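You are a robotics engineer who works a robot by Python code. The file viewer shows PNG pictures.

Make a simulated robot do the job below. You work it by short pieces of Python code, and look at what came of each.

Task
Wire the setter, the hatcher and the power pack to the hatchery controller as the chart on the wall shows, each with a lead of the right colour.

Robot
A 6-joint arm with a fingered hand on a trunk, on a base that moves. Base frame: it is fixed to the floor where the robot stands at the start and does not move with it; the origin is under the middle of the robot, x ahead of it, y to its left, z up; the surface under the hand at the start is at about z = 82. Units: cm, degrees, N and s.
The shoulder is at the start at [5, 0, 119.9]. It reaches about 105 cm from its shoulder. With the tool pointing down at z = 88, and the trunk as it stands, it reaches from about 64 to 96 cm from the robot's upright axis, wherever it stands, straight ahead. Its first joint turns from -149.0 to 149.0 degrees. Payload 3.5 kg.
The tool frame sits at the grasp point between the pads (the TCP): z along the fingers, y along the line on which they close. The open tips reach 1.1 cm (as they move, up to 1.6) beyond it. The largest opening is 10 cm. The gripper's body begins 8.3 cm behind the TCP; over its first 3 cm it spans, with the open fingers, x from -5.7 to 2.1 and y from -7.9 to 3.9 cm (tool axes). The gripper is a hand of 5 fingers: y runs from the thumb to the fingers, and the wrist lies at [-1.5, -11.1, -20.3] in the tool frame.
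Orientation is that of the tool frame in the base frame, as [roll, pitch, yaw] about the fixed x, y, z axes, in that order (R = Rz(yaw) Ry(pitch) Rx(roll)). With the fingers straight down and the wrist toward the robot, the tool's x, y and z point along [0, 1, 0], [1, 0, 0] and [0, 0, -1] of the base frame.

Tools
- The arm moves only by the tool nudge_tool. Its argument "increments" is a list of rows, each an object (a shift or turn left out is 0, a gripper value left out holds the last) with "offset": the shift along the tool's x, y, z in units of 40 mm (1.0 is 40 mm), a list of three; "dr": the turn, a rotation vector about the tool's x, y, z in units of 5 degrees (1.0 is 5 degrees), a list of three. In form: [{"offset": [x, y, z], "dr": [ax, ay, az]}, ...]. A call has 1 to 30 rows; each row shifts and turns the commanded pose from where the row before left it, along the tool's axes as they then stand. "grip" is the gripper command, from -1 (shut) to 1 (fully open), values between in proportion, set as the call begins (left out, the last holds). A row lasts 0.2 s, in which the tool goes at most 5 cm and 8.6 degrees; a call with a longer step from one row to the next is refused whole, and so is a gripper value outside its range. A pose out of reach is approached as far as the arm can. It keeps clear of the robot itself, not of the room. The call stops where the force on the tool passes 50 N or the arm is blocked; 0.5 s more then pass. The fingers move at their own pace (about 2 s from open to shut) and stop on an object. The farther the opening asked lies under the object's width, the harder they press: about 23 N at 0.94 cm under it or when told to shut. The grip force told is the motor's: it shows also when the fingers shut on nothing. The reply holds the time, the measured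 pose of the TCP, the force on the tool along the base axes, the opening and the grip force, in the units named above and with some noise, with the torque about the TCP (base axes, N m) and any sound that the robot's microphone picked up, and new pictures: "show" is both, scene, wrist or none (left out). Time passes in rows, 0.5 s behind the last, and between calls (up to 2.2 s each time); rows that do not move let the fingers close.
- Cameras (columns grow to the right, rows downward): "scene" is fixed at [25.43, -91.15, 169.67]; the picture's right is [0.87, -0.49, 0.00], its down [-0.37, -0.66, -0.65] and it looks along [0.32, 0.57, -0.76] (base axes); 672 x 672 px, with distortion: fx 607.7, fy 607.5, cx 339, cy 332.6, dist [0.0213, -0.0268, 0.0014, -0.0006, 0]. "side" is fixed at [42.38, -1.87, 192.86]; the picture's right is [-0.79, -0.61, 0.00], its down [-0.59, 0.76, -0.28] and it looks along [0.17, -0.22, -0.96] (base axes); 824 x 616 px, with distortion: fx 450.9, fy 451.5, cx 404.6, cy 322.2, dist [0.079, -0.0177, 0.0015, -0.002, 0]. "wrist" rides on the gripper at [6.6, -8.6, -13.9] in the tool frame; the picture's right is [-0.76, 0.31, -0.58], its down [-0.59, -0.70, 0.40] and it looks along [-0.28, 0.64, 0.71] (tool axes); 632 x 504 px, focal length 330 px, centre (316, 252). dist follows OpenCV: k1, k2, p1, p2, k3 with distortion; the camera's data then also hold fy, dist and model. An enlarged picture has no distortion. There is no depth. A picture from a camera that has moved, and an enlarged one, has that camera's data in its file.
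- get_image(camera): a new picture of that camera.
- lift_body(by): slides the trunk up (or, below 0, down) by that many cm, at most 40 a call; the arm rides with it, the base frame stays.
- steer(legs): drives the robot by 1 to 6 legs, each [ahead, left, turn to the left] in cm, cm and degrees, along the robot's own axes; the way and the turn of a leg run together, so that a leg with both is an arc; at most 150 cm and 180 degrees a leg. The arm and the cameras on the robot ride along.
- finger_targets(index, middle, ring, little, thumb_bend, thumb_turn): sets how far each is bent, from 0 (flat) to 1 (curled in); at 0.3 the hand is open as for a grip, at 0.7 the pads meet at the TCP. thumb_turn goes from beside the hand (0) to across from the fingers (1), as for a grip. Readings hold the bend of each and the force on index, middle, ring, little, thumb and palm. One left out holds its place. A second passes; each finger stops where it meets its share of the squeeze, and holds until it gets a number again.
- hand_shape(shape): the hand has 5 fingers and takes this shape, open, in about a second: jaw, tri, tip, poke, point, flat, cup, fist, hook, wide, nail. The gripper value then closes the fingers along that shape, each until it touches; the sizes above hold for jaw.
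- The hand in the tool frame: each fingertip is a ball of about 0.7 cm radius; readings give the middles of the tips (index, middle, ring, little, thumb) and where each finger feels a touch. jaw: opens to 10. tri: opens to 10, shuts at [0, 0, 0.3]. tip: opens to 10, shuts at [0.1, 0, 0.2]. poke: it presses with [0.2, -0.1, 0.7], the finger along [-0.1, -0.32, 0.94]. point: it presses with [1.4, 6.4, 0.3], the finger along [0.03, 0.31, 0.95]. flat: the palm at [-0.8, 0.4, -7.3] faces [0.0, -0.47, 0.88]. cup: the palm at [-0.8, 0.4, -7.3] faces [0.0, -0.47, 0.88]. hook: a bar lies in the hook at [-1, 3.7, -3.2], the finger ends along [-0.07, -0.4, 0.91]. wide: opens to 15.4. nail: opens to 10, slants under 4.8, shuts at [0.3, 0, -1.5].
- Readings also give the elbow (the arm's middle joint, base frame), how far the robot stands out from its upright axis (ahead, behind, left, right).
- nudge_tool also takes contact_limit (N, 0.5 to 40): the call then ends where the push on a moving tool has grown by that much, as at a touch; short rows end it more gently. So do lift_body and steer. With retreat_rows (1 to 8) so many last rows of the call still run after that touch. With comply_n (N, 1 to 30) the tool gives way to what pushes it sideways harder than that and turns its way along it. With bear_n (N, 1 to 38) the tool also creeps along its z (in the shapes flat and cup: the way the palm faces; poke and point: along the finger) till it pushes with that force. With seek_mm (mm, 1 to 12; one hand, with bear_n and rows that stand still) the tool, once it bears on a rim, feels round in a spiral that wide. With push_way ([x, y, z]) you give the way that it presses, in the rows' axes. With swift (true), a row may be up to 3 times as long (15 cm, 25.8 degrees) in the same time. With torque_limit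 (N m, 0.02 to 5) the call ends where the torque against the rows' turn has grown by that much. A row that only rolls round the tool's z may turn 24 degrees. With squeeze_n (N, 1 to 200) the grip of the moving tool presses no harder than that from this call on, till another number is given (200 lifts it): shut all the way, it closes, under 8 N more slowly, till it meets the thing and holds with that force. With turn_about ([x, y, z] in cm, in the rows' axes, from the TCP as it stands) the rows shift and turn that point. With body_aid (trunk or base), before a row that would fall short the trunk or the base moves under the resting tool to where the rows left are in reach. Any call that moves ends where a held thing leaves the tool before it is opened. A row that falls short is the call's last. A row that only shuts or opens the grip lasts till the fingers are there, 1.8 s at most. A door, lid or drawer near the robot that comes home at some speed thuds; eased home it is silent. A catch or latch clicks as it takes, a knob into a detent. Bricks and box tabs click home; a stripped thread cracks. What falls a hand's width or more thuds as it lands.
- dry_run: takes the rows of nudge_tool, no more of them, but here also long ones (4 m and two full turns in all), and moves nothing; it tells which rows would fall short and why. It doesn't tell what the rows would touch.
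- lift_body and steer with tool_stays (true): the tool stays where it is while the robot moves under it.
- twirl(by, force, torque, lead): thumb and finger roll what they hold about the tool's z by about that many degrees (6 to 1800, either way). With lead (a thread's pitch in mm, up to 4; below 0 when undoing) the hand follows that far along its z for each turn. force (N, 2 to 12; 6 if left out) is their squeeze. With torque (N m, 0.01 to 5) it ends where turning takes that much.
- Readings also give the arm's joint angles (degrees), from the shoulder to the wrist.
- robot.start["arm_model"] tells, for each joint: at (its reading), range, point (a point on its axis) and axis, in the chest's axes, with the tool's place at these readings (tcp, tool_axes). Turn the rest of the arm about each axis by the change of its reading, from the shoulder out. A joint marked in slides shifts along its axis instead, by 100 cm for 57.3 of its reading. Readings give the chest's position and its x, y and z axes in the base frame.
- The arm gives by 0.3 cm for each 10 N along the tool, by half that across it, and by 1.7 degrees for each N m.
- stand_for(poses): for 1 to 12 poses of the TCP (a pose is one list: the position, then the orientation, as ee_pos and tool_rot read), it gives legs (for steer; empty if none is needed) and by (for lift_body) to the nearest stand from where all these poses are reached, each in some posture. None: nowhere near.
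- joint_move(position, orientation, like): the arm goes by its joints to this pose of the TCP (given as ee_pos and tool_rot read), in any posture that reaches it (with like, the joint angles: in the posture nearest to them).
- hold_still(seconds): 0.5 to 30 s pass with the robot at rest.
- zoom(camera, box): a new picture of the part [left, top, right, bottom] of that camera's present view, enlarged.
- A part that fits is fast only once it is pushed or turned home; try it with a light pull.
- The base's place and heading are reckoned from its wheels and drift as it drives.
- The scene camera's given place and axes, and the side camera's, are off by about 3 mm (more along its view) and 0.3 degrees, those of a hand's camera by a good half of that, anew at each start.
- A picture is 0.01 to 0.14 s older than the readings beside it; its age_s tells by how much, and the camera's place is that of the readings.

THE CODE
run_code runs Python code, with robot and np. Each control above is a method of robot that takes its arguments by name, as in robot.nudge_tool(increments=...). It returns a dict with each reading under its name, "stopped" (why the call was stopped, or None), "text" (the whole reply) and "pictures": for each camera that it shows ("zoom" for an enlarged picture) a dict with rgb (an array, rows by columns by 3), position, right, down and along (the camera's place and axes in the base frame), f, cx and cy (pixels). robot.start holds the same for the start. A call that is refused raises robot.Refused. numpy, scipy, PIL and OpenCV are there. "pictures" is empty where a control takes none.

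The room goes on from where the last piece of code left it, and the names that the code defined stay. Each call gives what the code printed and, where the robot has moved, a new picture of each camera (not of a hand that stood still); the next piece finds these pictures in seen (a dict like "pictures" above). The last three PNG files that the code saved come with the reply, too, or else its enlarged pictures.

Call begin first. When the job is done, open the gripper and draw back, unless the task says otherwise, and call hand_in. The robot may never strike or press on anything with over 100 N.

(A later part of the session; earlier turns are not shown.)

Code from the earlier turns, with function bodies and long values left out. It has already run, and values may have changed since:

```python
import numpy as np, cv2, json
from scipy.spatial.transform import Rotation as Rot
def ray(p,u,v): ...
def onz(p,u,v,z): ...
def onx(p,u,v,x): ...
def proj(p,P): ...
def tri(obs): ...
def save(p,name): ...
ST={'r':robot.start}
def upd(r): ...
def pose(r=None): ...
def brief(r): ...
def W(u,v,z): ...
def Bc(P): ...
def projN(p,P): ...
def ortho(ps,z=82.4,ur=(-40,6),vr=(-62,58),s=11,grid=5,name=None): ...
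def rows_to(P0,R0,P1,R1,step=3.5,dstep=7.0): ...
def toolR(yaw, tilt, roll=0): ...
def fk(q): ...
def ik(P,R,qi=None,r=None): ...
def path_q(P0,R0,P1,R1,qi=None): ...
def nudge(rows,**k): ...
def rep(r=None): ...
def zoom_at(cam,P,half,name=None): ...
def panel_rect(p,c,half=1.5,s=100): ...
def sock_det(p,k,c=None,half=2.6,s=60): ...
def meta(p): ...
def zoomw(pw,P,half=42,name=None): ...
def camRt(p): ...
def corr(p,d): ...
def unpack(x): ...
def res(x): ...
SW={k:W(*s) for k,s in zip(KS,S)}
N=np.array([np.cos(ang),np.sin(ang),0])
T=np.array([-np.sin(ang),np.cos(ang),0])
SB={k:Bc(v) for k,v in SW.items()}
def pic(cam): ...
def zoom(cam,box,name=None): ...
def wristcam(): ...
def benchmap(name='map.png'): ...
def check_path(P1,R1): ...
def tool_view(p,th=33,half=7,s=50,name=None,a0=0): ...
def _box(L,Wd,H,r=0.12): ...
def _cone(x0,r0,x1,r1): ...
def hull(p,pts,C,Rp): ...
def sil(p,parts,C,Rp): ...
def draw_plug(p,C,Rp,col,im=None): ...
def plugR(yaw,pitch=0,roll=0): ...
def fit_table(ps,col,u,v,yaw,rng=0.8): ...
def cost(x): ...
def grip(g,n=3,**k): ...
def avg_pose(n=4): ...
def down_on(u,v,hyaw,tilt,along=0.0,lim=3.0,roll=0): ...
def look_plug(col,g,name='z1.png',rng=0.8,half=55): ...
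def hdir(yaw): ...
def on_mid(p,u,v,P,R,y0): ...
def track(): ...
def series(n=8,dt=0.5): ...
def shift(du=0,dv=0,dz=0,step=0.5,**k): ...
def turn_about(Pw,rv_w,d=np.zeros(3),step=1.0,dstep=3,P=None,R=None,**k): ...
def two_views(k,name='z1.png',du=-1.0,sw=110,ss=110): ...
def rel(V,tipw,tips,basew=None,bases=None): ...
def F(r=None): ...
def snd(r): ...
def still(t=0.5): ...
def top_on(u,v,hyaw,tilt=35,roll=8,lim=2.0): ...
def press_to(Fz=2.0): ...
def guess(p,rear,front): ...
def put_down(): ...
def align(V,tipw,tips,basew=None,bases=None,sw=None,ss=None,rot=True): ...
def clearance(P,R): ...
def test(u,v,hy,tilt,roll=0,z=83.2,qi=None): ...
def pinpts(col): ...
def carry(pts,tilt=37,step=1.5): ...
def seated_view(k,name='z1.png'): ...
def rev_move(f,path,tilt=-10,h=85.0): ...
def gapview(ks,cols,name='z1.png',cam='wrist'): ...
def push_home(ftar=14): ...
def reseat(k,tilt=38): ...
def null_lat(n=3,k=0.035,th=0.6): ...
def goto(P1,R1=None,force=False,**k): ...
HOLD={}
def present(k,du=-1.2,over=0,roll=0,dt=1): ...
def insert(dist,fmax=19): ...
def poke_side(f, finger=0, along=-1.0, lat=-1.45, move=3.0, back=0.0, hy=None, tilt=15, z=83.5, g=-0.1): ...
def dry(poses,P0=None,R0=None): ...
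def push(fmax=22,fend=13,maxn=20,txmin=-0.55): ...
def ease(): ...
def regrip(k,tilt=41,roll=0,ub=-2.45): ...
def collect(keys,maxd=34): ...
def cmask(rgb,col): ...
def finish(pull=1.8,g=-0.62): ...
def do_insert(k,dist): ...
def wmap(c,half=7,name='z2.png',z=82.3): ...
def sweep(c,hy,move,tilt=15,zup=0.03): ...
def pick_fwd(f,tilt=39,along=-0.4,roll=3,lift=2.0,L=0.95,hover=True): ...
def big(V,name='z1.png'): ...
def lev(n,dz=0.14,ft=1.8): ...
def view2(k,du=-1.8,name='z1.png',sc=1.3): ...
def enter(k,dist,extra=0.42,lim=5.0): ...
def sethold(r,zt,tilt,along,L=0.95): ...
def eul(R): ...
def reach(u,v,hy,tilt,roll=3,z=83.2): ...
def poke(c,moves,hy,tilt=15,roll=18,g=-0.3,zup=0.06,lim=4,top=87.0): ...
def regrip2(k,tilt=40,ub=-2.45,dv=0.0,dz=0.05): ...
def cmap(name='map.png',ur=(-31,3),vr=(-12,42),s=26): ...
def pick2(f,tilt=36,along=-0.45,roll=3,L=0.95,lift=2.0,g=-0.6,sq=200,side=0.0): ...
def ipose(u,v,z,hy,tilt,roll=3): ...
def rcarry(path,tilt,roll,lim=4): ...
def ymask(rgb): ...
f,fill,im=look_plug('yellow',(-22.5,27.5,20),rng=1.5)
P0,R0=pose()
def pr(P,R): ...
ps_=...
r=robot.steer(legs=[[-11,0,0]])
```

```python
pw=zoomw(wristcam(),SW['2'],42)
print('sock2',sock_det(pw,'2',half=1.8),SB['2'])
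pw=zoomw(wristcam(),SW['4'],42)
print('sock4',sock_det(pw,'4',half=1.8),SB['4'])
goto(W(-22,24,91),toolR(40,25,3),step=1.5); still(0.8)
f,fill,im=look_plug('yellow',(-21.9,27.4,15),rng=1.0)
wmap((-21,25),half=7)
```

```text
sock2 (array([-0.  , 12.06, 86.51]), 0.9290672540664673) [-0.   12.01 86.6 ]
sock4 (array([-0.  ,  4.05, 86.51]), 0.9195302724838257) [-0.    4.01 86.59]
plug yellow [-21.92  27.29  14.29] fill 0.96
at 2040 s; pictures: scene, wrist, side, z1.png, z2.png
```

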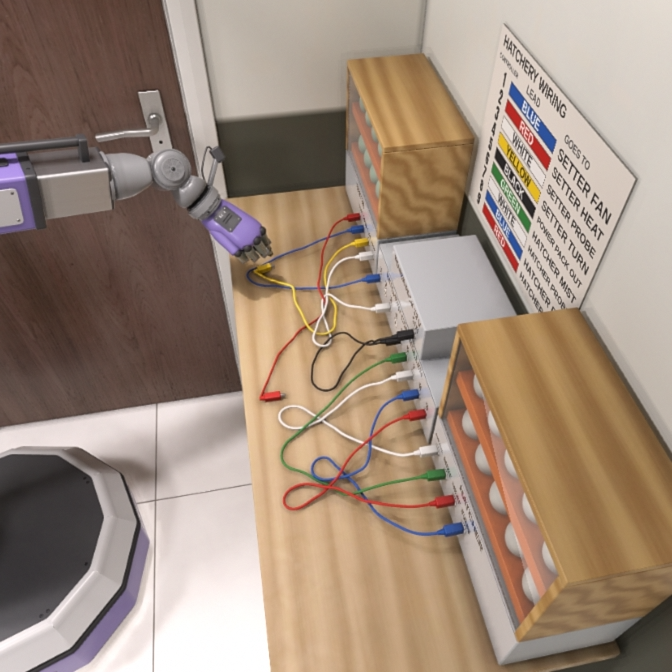

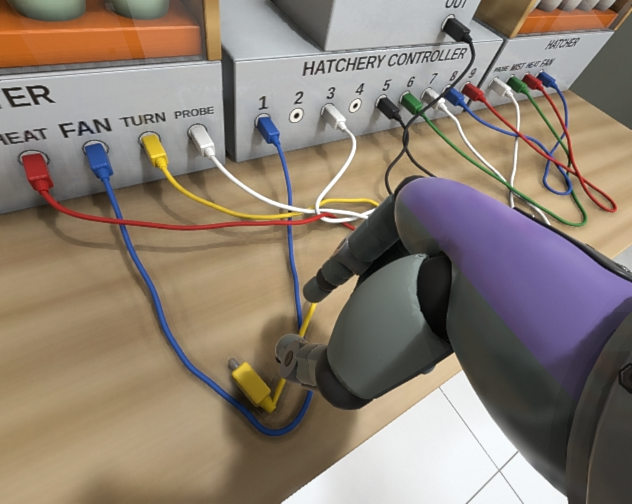

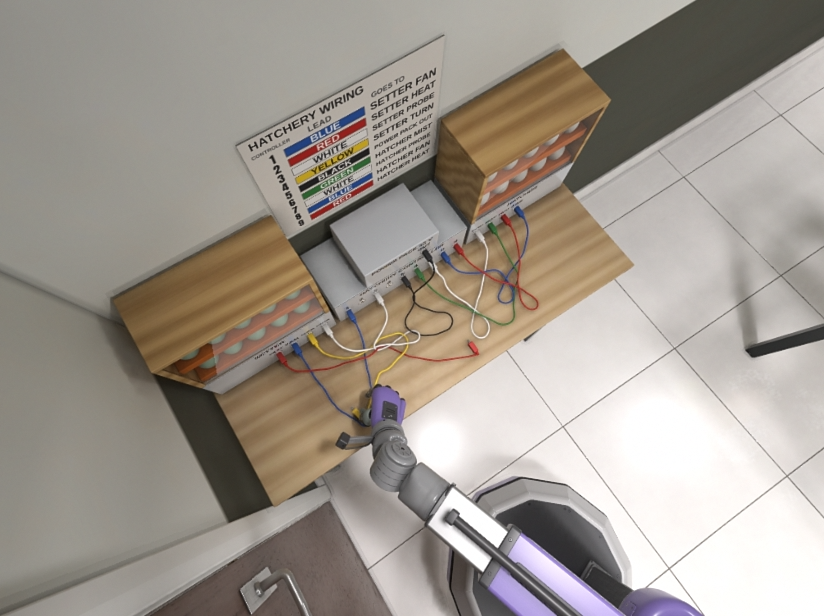

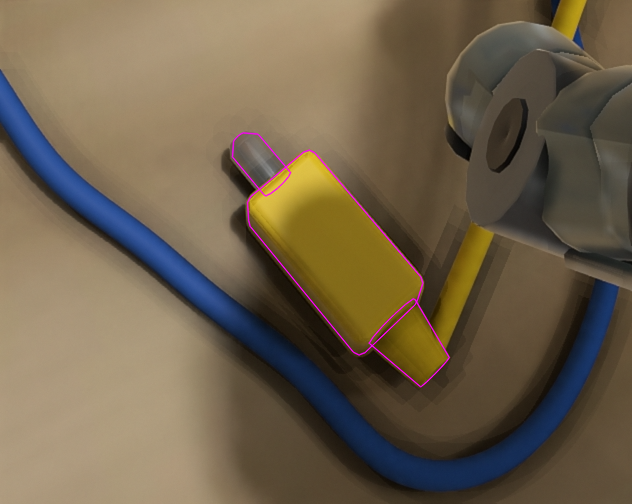

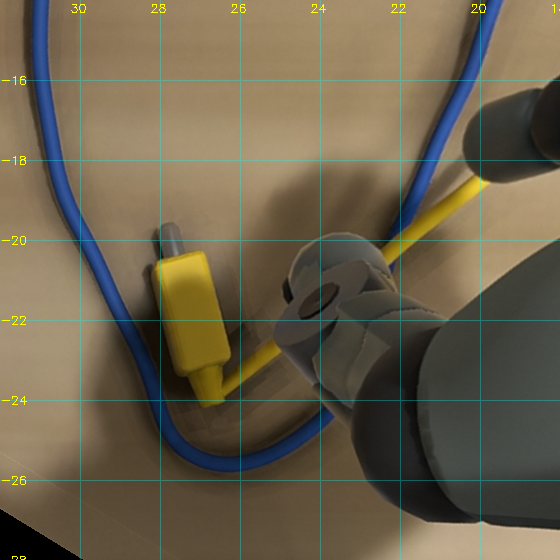

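```python
poke((-18.2,29.2),[(-1.0,1.9),(-2.5,-0.2)],hy=40)
grip(-0.57)
goto(W(-22,24,91),toolR(40,25,3),step=1.5); still(0.8)
f,fill,im=look_plug('yellow',(-21.9,27.4,15),rng=1.2)
wmap((-21,27),half=7)
```

```text
('idxMCP', 16.8)
STOP stopped in row 14: the force on the tool changed by as much as was asked; the commanded pose now lies on the row's line, as far along as the tool got
tip [-17.94  29.24  82.87] [0.18 0.09 1.2 ] [[-0.57, 2.79, 0.95], None, None, None, None]
[-0.32  0.31 -0.2 ]
[ 0.6  -0.85  0.7 ]
plug yellow [-21.94  27.2   14.39] fill 0.93
at 2061 s; pictures: scene, wrist, side, z1.png, z2.png
```

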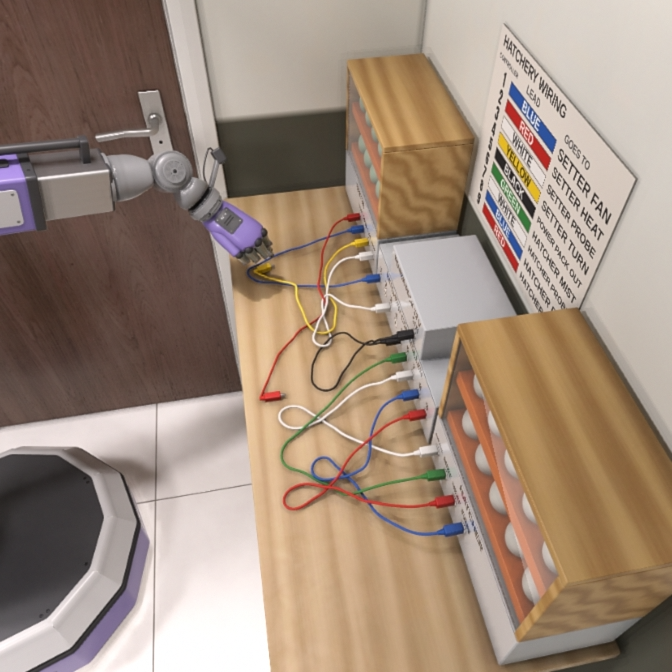

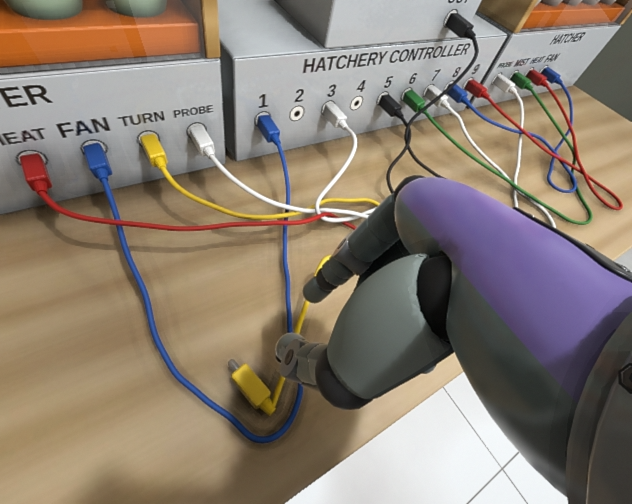

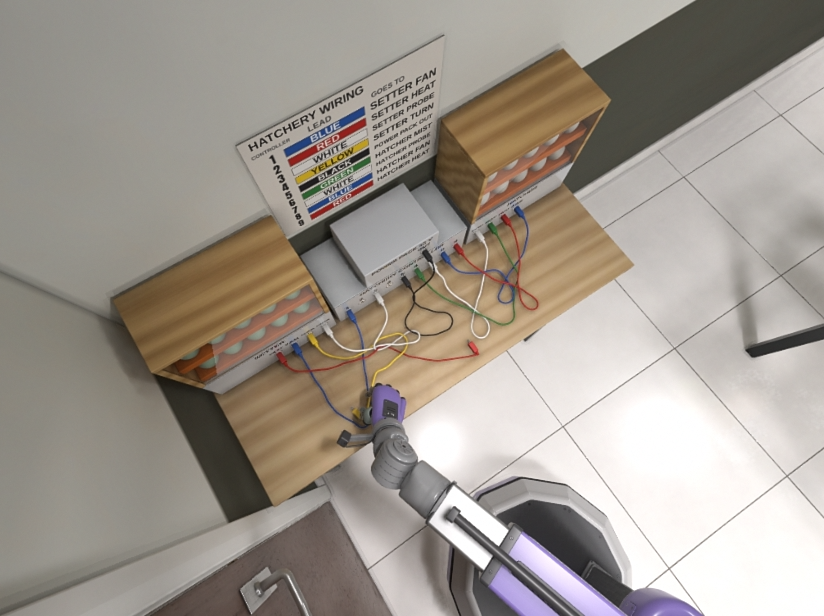

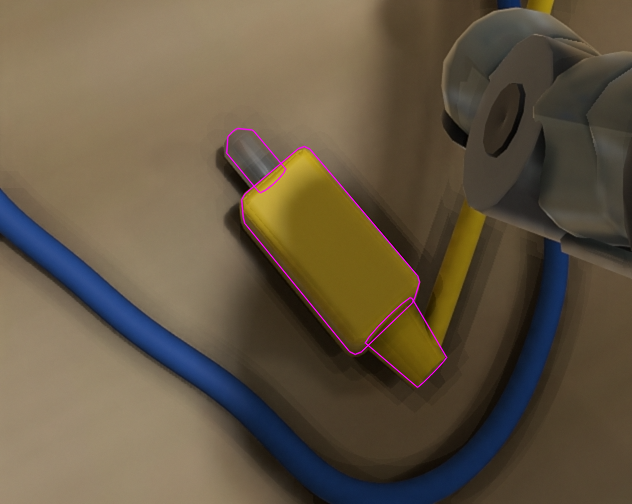

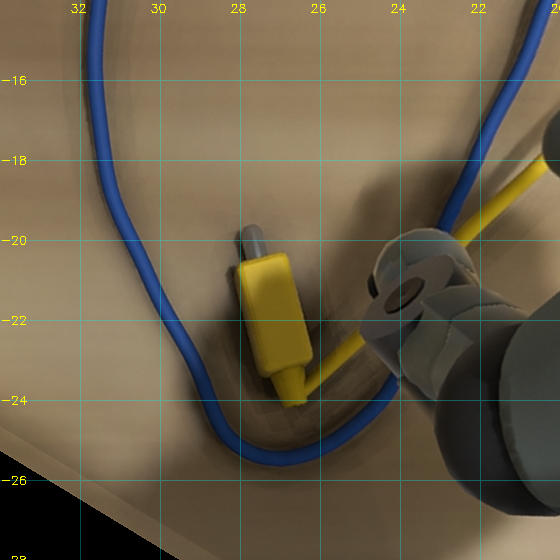

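```python
f=(-21.93,27.24,14.4)
pick2(f,tilt=36,along=-0.12,g=-0.65)
```

```text
clear ('midPIP', 22.7)
STOP stopped in row 11: the force on the tool changed by as much as was asked; the commanded pose now lies on the row's line, as far along as the tool got
t=2069 uvz [-22.22  27.19  83.16] yaw 14.4 tilt 36.0 F [0.79 0.48 0.6 ] gap 1.72 ff [0.1, 0.1, 0.0, 0.1, 0.1, 0.0] q [-9.0, 70.4, 0.0, 7.7, -51.2, -57.5, 140.5] stopped in row 11: the force on the tool changed by as much as was asked; the commanded pose now lies on the row's line, as far along as the tool got
err [0.04 0.05] touch None
Traceback (most recent call last):
  File "code210", line 2, in <module>
    pick2(f,tilt=36,along=-0.12,g=-0.65)
    ~~~~~^^^^^^^^^^^^^^^^^^^^^^^^^^^^^^^
  File "code154", line 11, in pick2
    zt=Bc(avg_pose(2)[0])[2];print('z %.2f'%zt,F(),ST['r']['touch'])
                                                   ~~~~~~~^^^^^^^^^
KeyError: 'touch'
at 2072 s; pictures: scene, wrist, side
```

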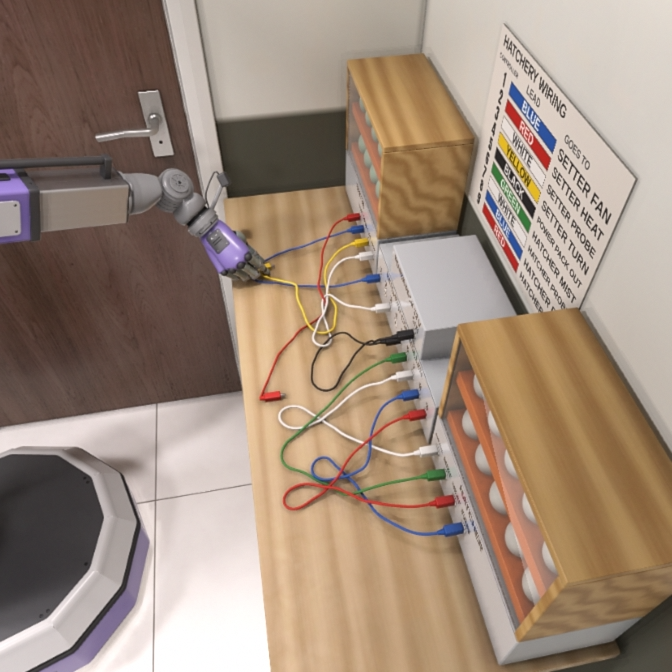

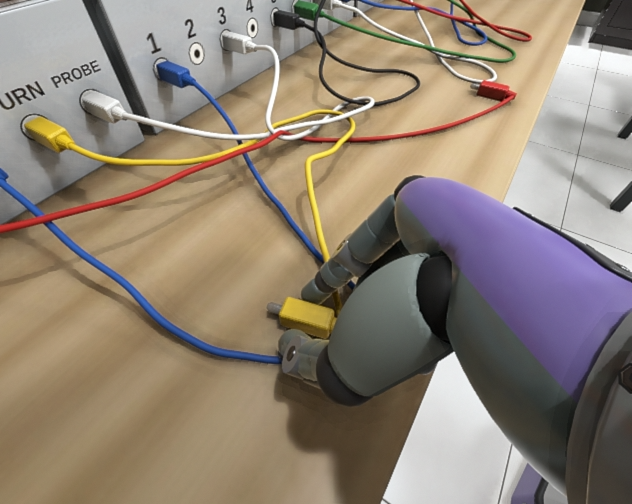

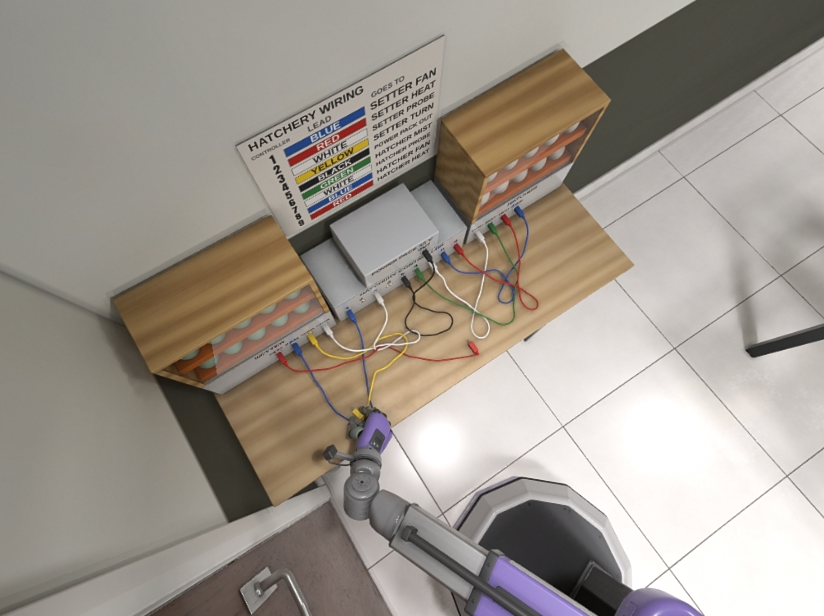

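```python
still(); rep(); print(F(),ST['r'].get('touch'),ST['r']['fingertips'])
for i in range(4):
    if F()[2]>1.0: break
    shift(dz=-0.06,step=0.06);still();print(Bc(pose()[0]),F(),ST['r'].get('touch'),ST['r']['finger forces'])
save(zoomw(wristcam(),pose()[0],60)['rgb'],'z1.png')
zoom_at('scene',pose()[0],40,'z2.png');
```

```text
t=2072 uvz [-22.21  27.18  83.17] yaw 14.4 tilt 36.0 F [ 0.22 -0.1   0.91] gap 1.72 ff [0.0, 0.0, 0.0, 0.1, 0.0, 0.0] q [-9.0, 70.5, 0.0, 7.7, -51.2, -57.5, 140.5] 
[ 0.22 -0.1   0.91] None [[0.07, 1.52, 0.31], [-0.89, -1.2, -3.21], [-2.4, -1.62, -4.11], [-3.31, -1.65, -4.9], [-0.01, -1.68, 0.23]]
[-22.11  27.23  83.1 ] [ 1.19 -0.7   1.99] [[-0.51, 1.87, 0.88], None, None, None, None] [0.5, 0.0, 0.1, 0.0, 0.0, 0.0]
at 2073 s; pictures: scene, wrist, side, z1.png, z2.png
```

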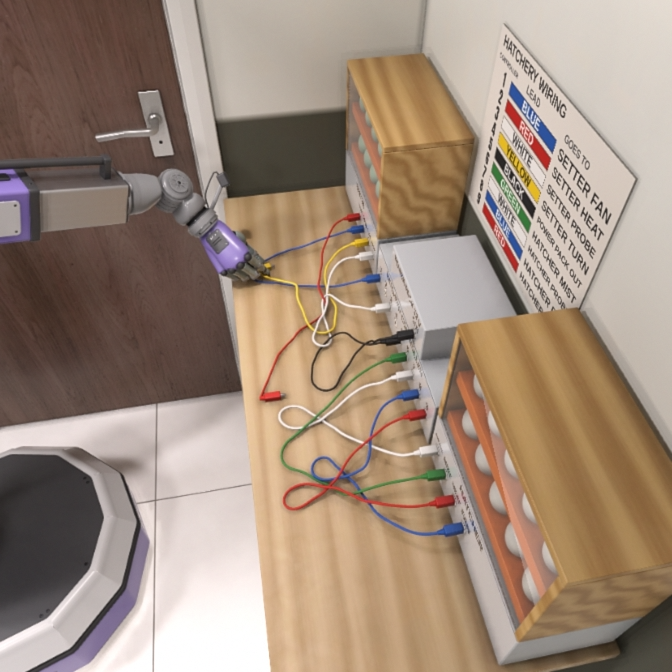

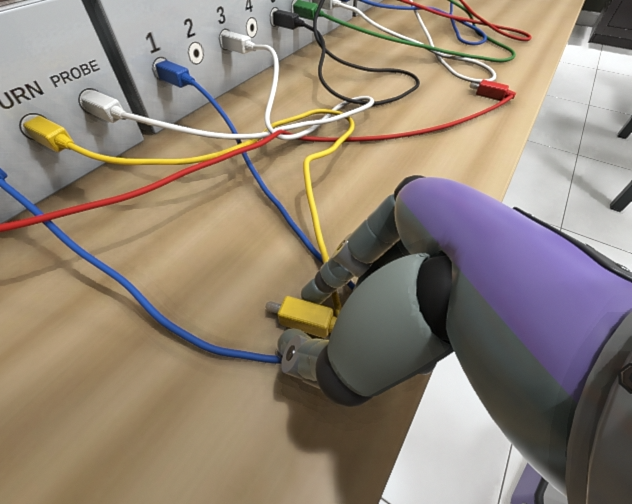

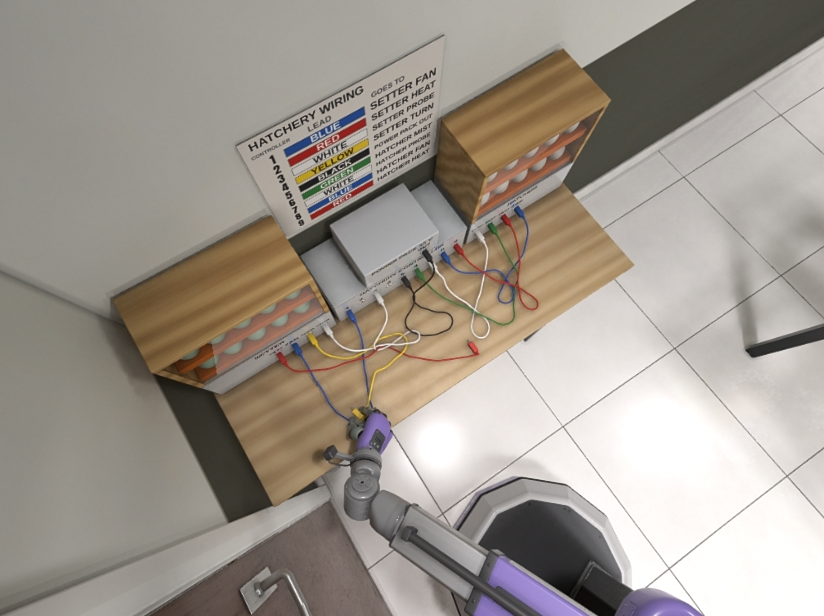

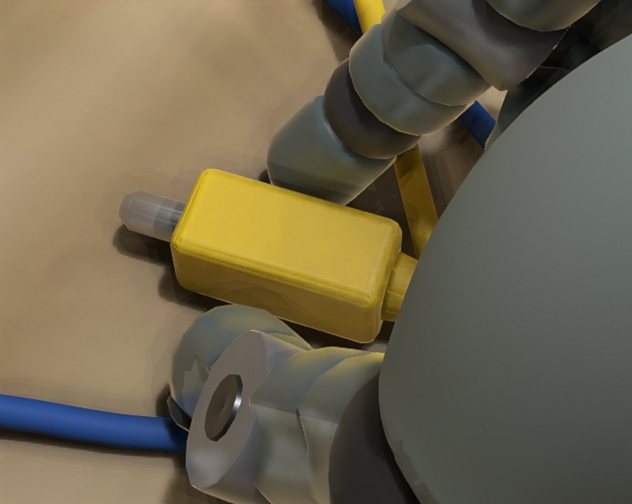

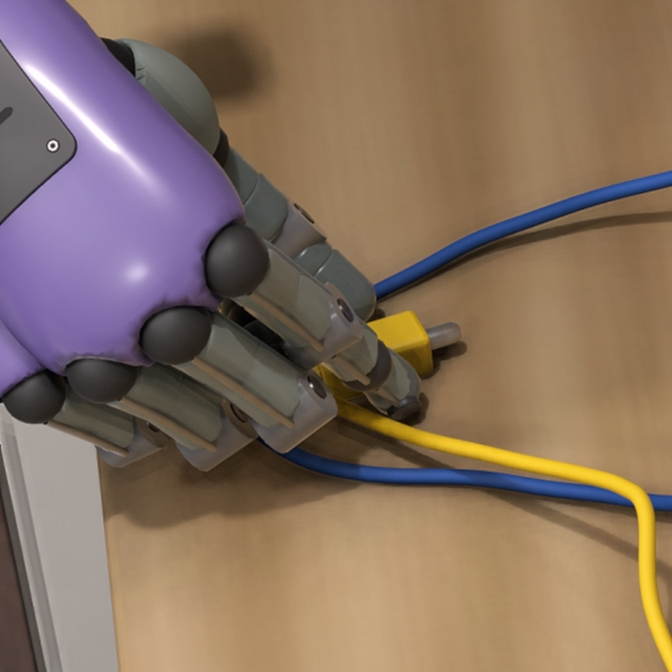

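```python
zt=Bc(avg_pose(2)[0])[2]
r=grip(-1,n=7,squeeze_n=200);rep();print(r['fingertips'][0],r['fingertips'][4],r.get('touch'))
assert min(r['finger forces'][0],r['finger forces'][4])>3
sethold(r,min(zt,Bc(pose()[0])[2]),36,-0.12,0.95)
shift(dz=2.5,step=0.5);rep();print(HOLD)
save(zoomw(wristcam(),pose()[0],60)['rgb'],'z1.png')
zoom_at('scene',pose()[0],60,'z2.png');
```

```text
t=2076 uvz [-22.13  27.23  83.06] yaw 14.4 tilt 36.0 F [0.02 0.14 0.98] gap 1.13 ff [8.4, 0.1, 0.1, 0.0, 8.9, 0.0] q [-9.1, 70.4, 0.0, 7.6, -51.2, -57.5, 140.6] 
[0.21, 1.15, 0.35] [0.17, -1.09, 0.22] [[0.1, 0.66, 0.28], None, None, None, [0.12, -0.56, 0.33]]
t=2078 uvz [-22.34  27.13  85.62] yaw 14.4 tilt 36.0 F [-1.14 -0.07  0.4 ] gap 1.19 ff [8.2, 0.1, 0.1, 0.0, 8.1, 0.0] q [-9.0, 72.6, 0.0, 7.2, -50.1, -58.9, 138.5] 
{'tip': array([1.85, 0.03, 1.93]), 'tilt': 36}
at 2078 s; pictures: scene, wrist, side, z1.png, z2.png
```

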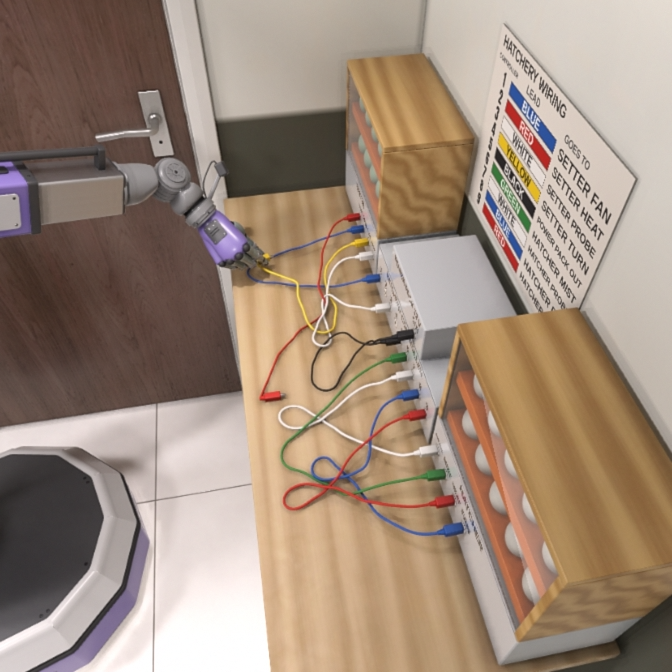

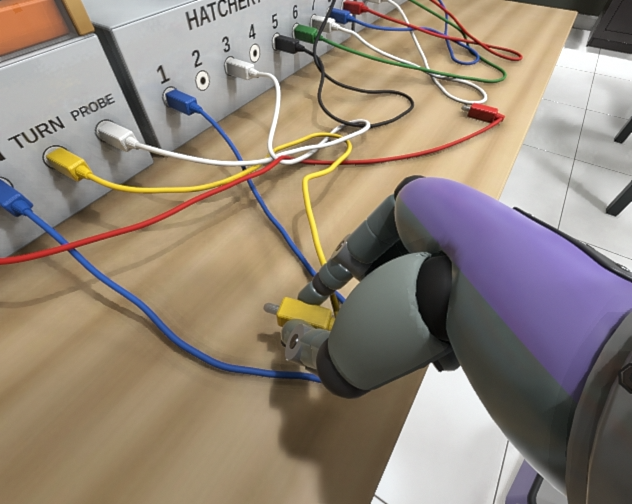

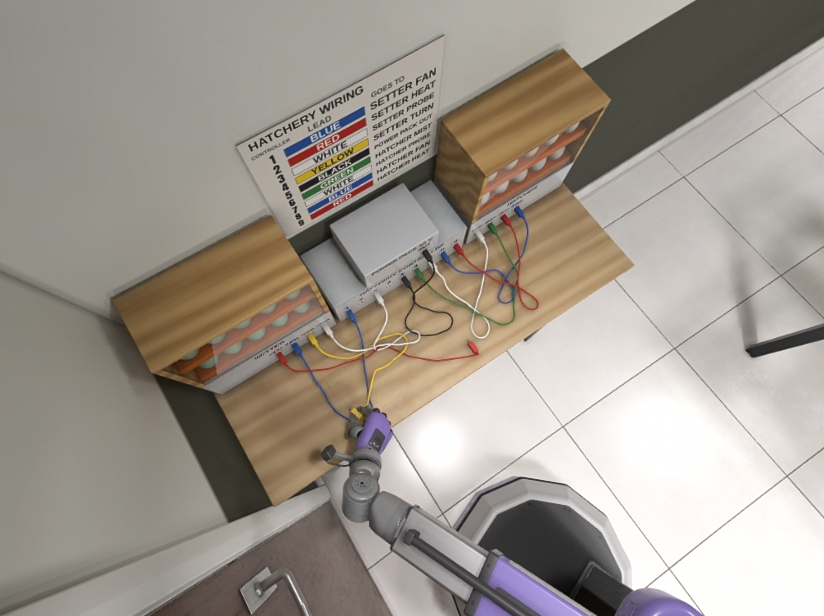

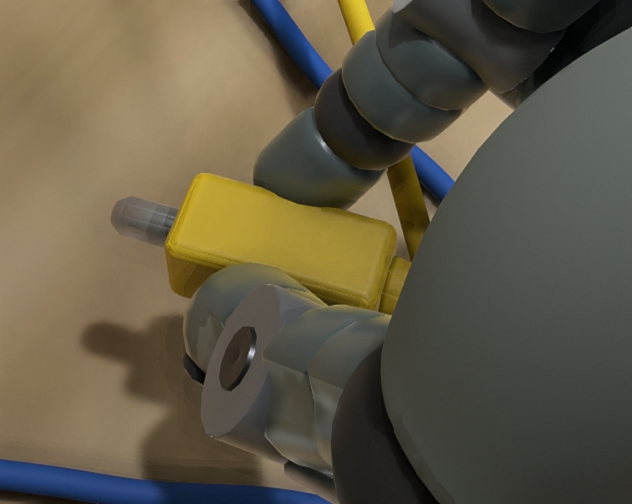

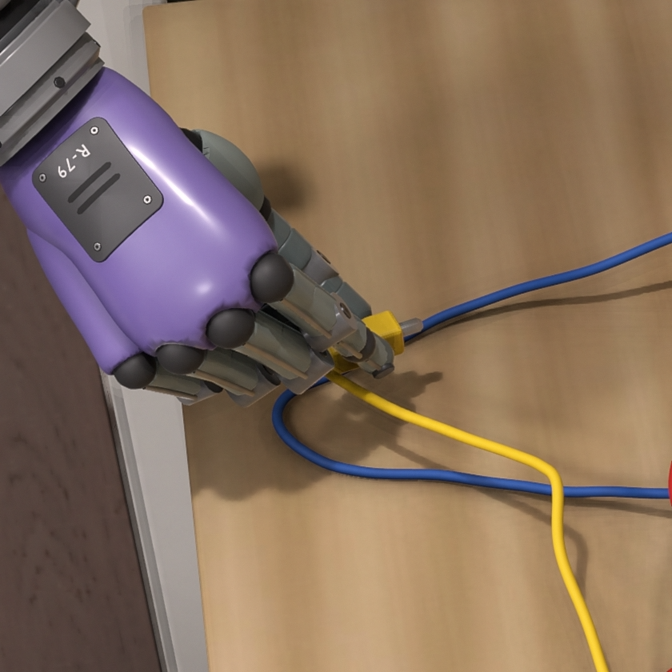

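```python
rcarry([(-19.5,25.5,90,20),(-14,21,93.5,25),(-11,12,94,12)],36,2)
zoom('scene',[230,200,430,400],'z1.png')
```

```text
t=2081 uvz [-19.44  25.53  89.95] yaw 19.6 tilt 36.1 F [ 0.09 -0.4   0.15] gap 1.22 ff [8.1, 0.0, 0.0, 0.0, 7.9, 0.1] q [-5.7, 76.5, 0.0, 7.0, -48.2, -55.5, 128.6] 
t=2085 uvz [-13.91  21.03  93.42] yaw 25.3 tilt 35.9 F [ 0.15 -0.06  0.21] gap 1.1 ff [8.2, 0.0, 0.0, 0.0, 8.2, 0.0] q [1.5, 80.3, 0.0, 8.0, -42.1, -49.2, 114.0] 
t=2090 uvz [-11.14  11.93  93.91] yaw 11.9 tilt 36.0 F [-0.17  0.03 -0.1 ] gap 1.1 ff [8.2, 0.0, 0.0, 0.1, 8.2, 0.0] q [7.3, 81.2, 0.0, 9.5, -43.9, -55.0, 120.0]
at 2090 s; pictures: scene, wrist, side, z1.png
```

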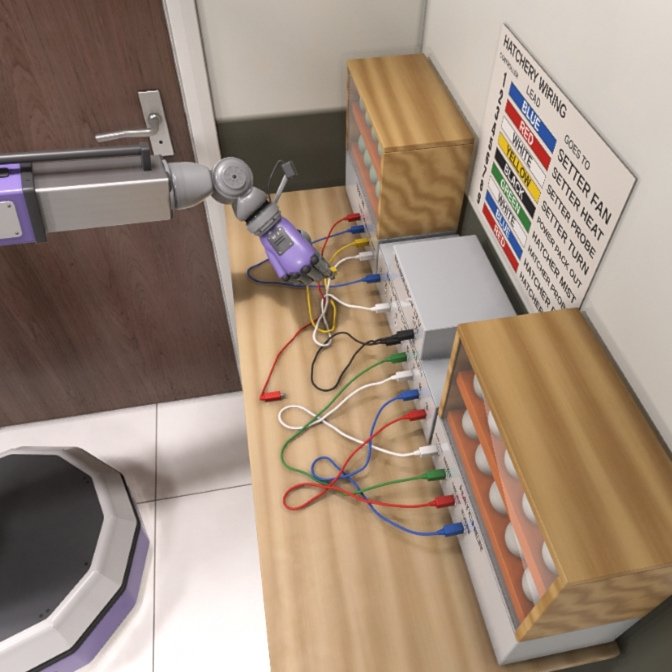

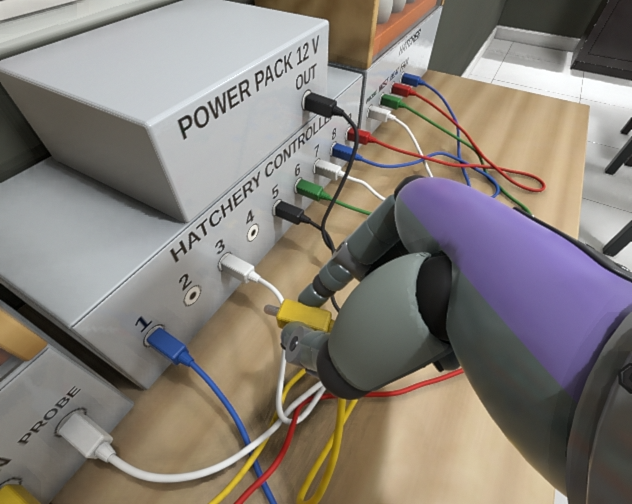

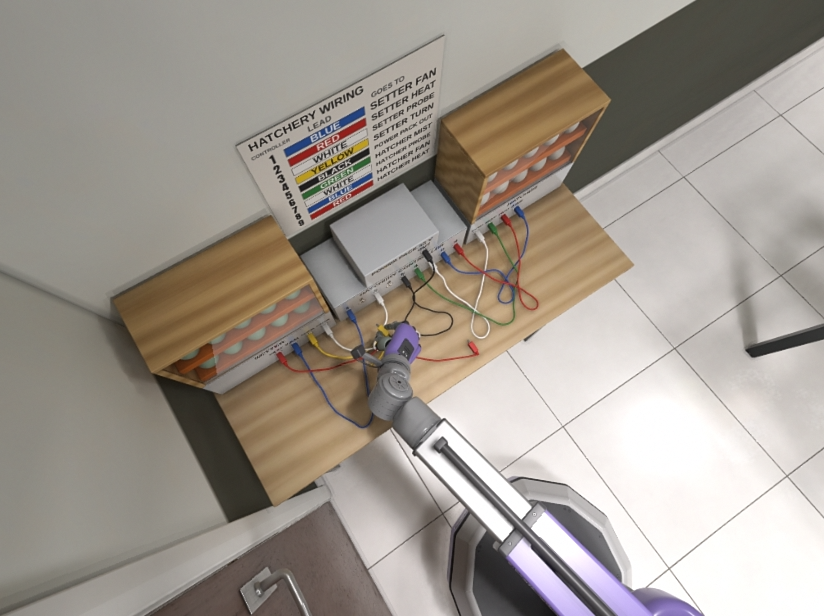

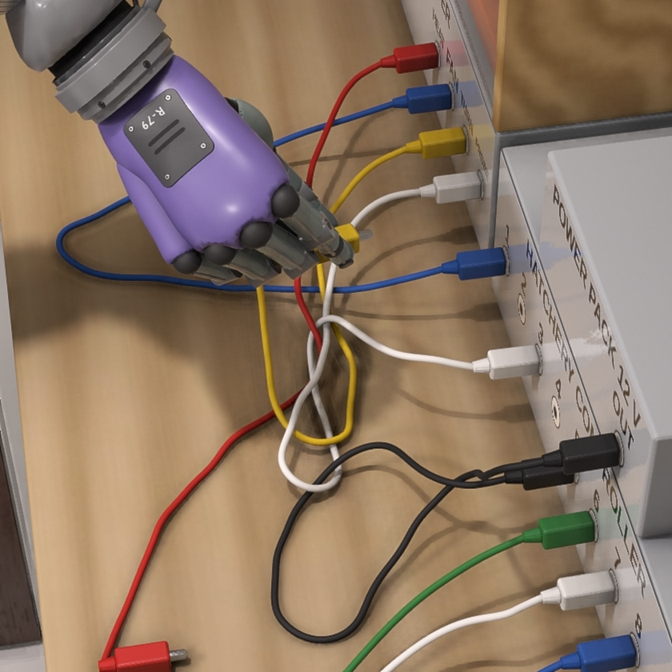

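```python
rcarry([(-10,6.5,92.5,3),(-7.5,4.6,89,0)],36,1)
V=present('4')
zoom('scene',[250,240,430,420],'z2.png');
```

```text
t=2093 uvz [-9.82  6.57 92.57] yaw 3.0 tilt 35.8 F [ 0.06 -0.28 -0.54] gap 1.1 ff [8.2, 0.0, 0.0, 0.0, 8.1, 0.0] q [10.1, 80.1, 0.0, 10.8, -47.4, -58.8, 125.8] 
t=2096 uvz [-7.83  4.66 88.83] yaw 0.2 tilt 35.9 F [0.02 0.27 0.02] gap 1.1 ff [8.2, 0.0, 0.0, 0.0, 8.2, 0.1] q [11.5, 77.5, 0.0, 12.7, -49.2, -58.1, 129.3] 
t=2101 uvz [-3.76  3.98 86.94] yaw -0.0 tilt 37.0 F [-0.13 -0.08 -0.29] gap 1.1 ff [8.2, 0.1, 0.1, 0.1, 8.2, 0.0] q [12.0, 76.3, 0.0, 15.0, -51.4, -56.7, 131.4] 
socket px [139.13 201.75] [871.96 233.29] 0.85 0.73 tri [-0.01 -0.11  0.13]
at 2101 s; pictures: scene, wrist, side, z1.png, z2.png
```

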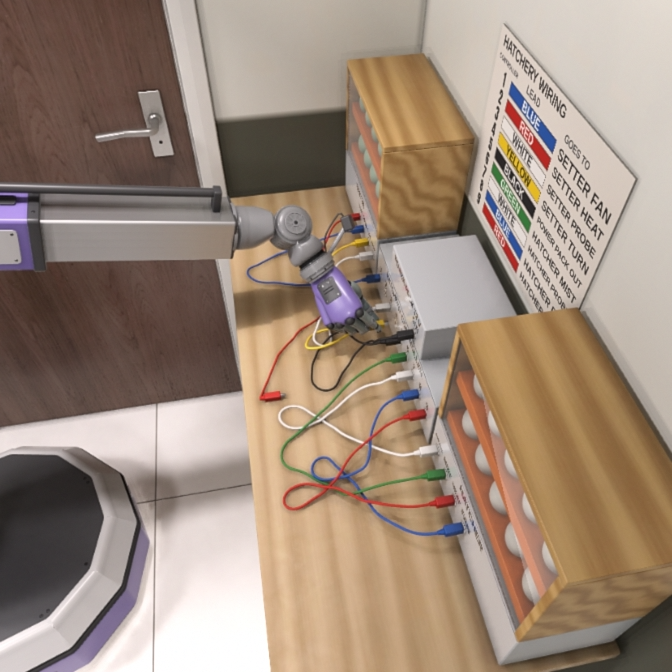

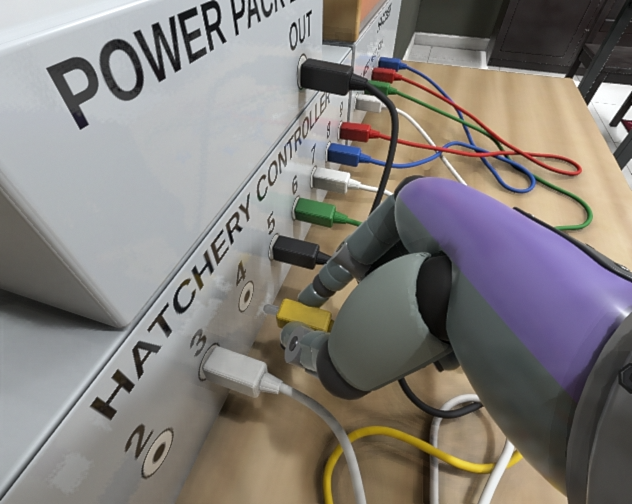

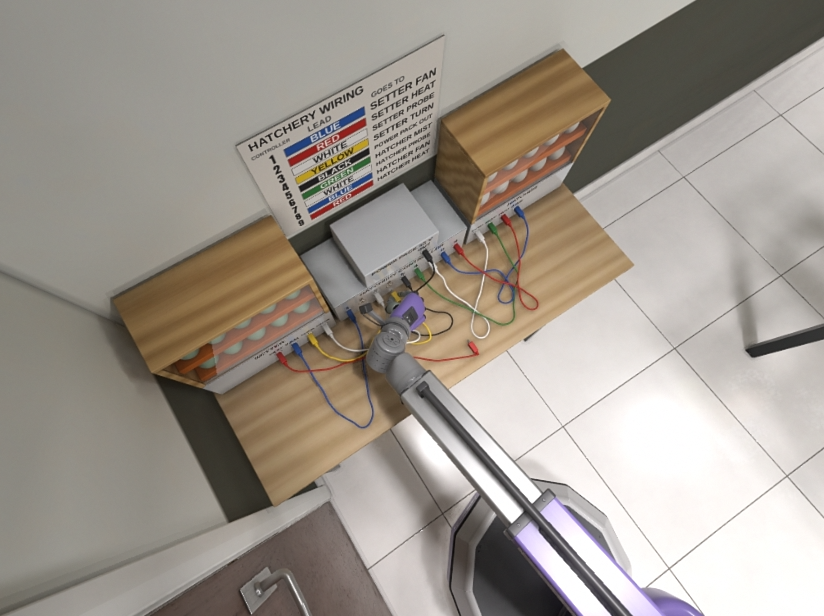

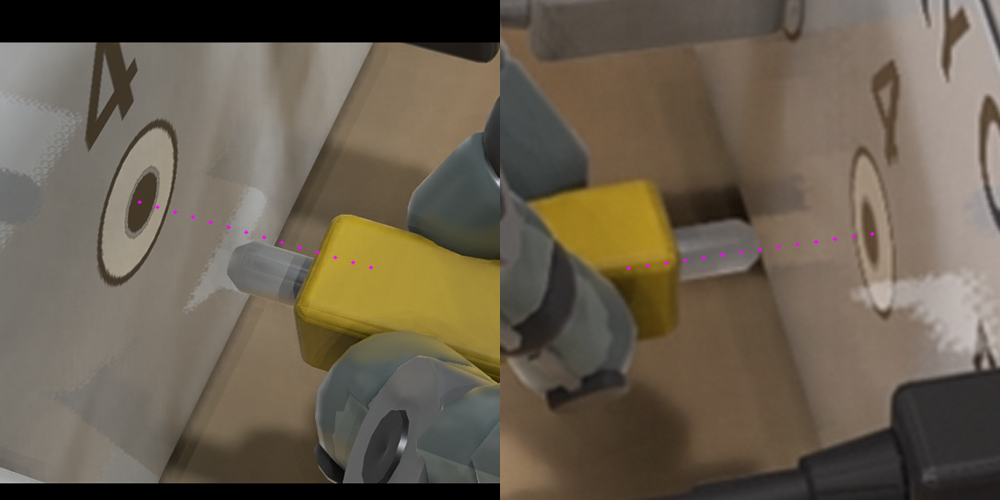

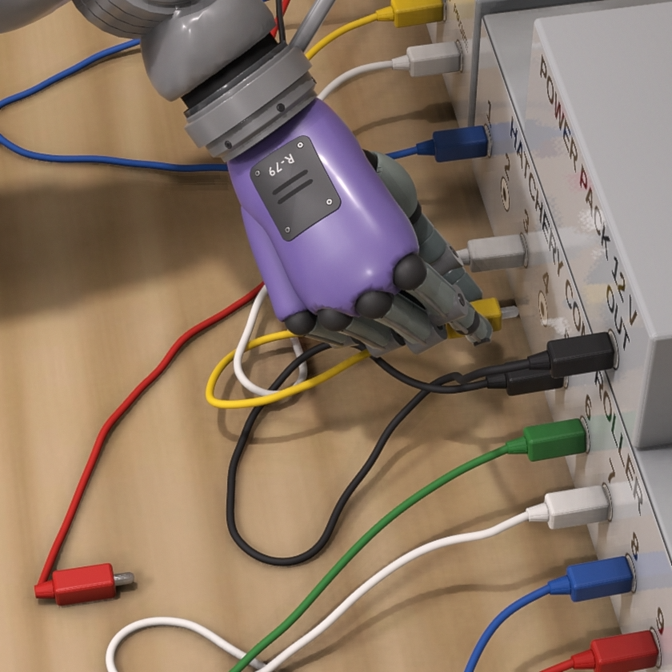

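```python
rel(V,(231,263),(760,243),(308,282),(672,254))
d=align(V,(231,263),(760,243),rot=False); still(1.0)
V=two_views('4',du=-1.3)
```

```text
tip-socket [-1.13  0.27 -0.22] e [0.0, 0.0] len 0.91 yaw 0.3 pitch -2.7 e [0.04, 0.04]
tip-socket [-1.13  0.27 -0.22] e [0.0, 0.0]
socket px [148.43 195.28] [871.95 234.11] 0.89 0.67 tri [-0.06 -0.18  0.19]
at 2103 s; pictures: scene, wrist, side, z1.png
```

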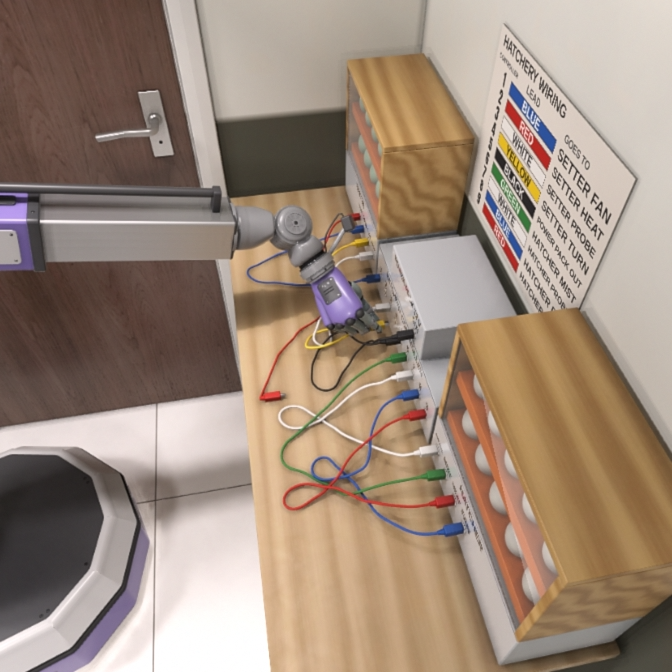

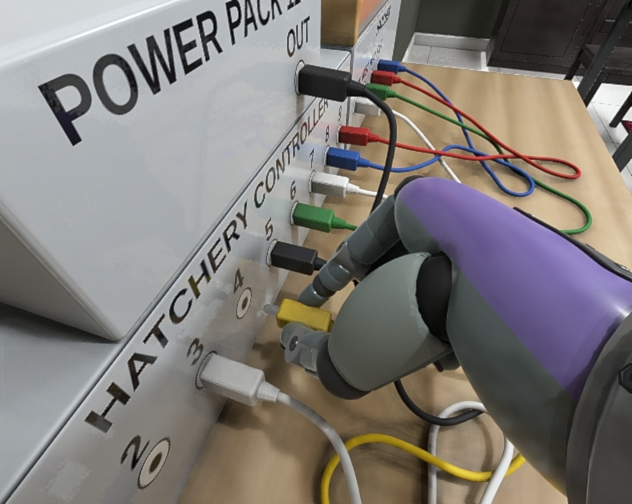

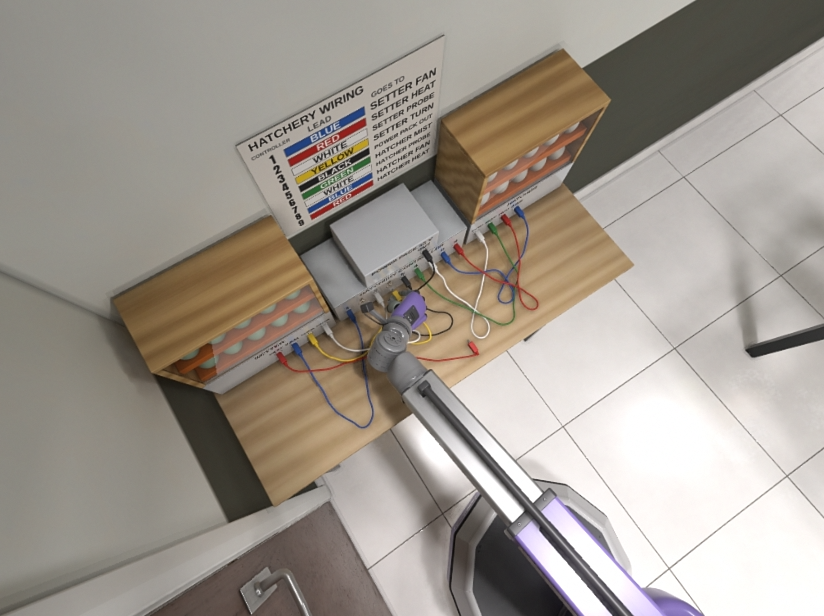

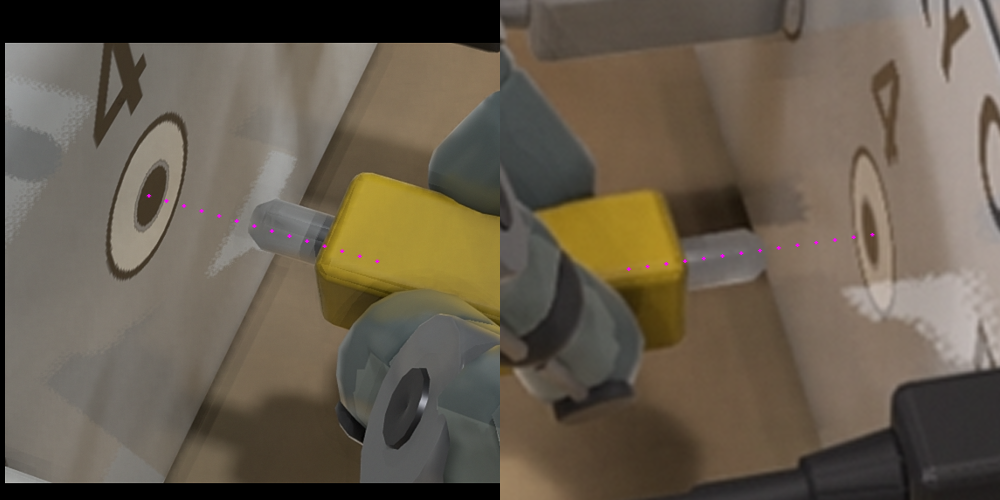

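```python
d,t,yp=rel(V,(252,220),(766,253))
if np.hypot(d[1],d[2])>0.07: shift(0,-d[1],-d[2],step=0.1)
e=enter('4',-d[0],extra=0.38,lim=4)
V=two_views('4',du=-1.3)
```

```text
tip-socket [-1.15 -0.06  0.  ] e [0.02, 0.02]
entry: in by 0.11 [-2.88 -0.14 -0.42] None [0.09, 0.98, 0.19] [0.02, -1.21, 0.25]
socket px [134.8  207.89] [872.76 233.61] 0.73 0.27 tri [ 0.01 -0.06  0.06]
at 2109 s; pictures: scene, wrist, side, z1.png
```

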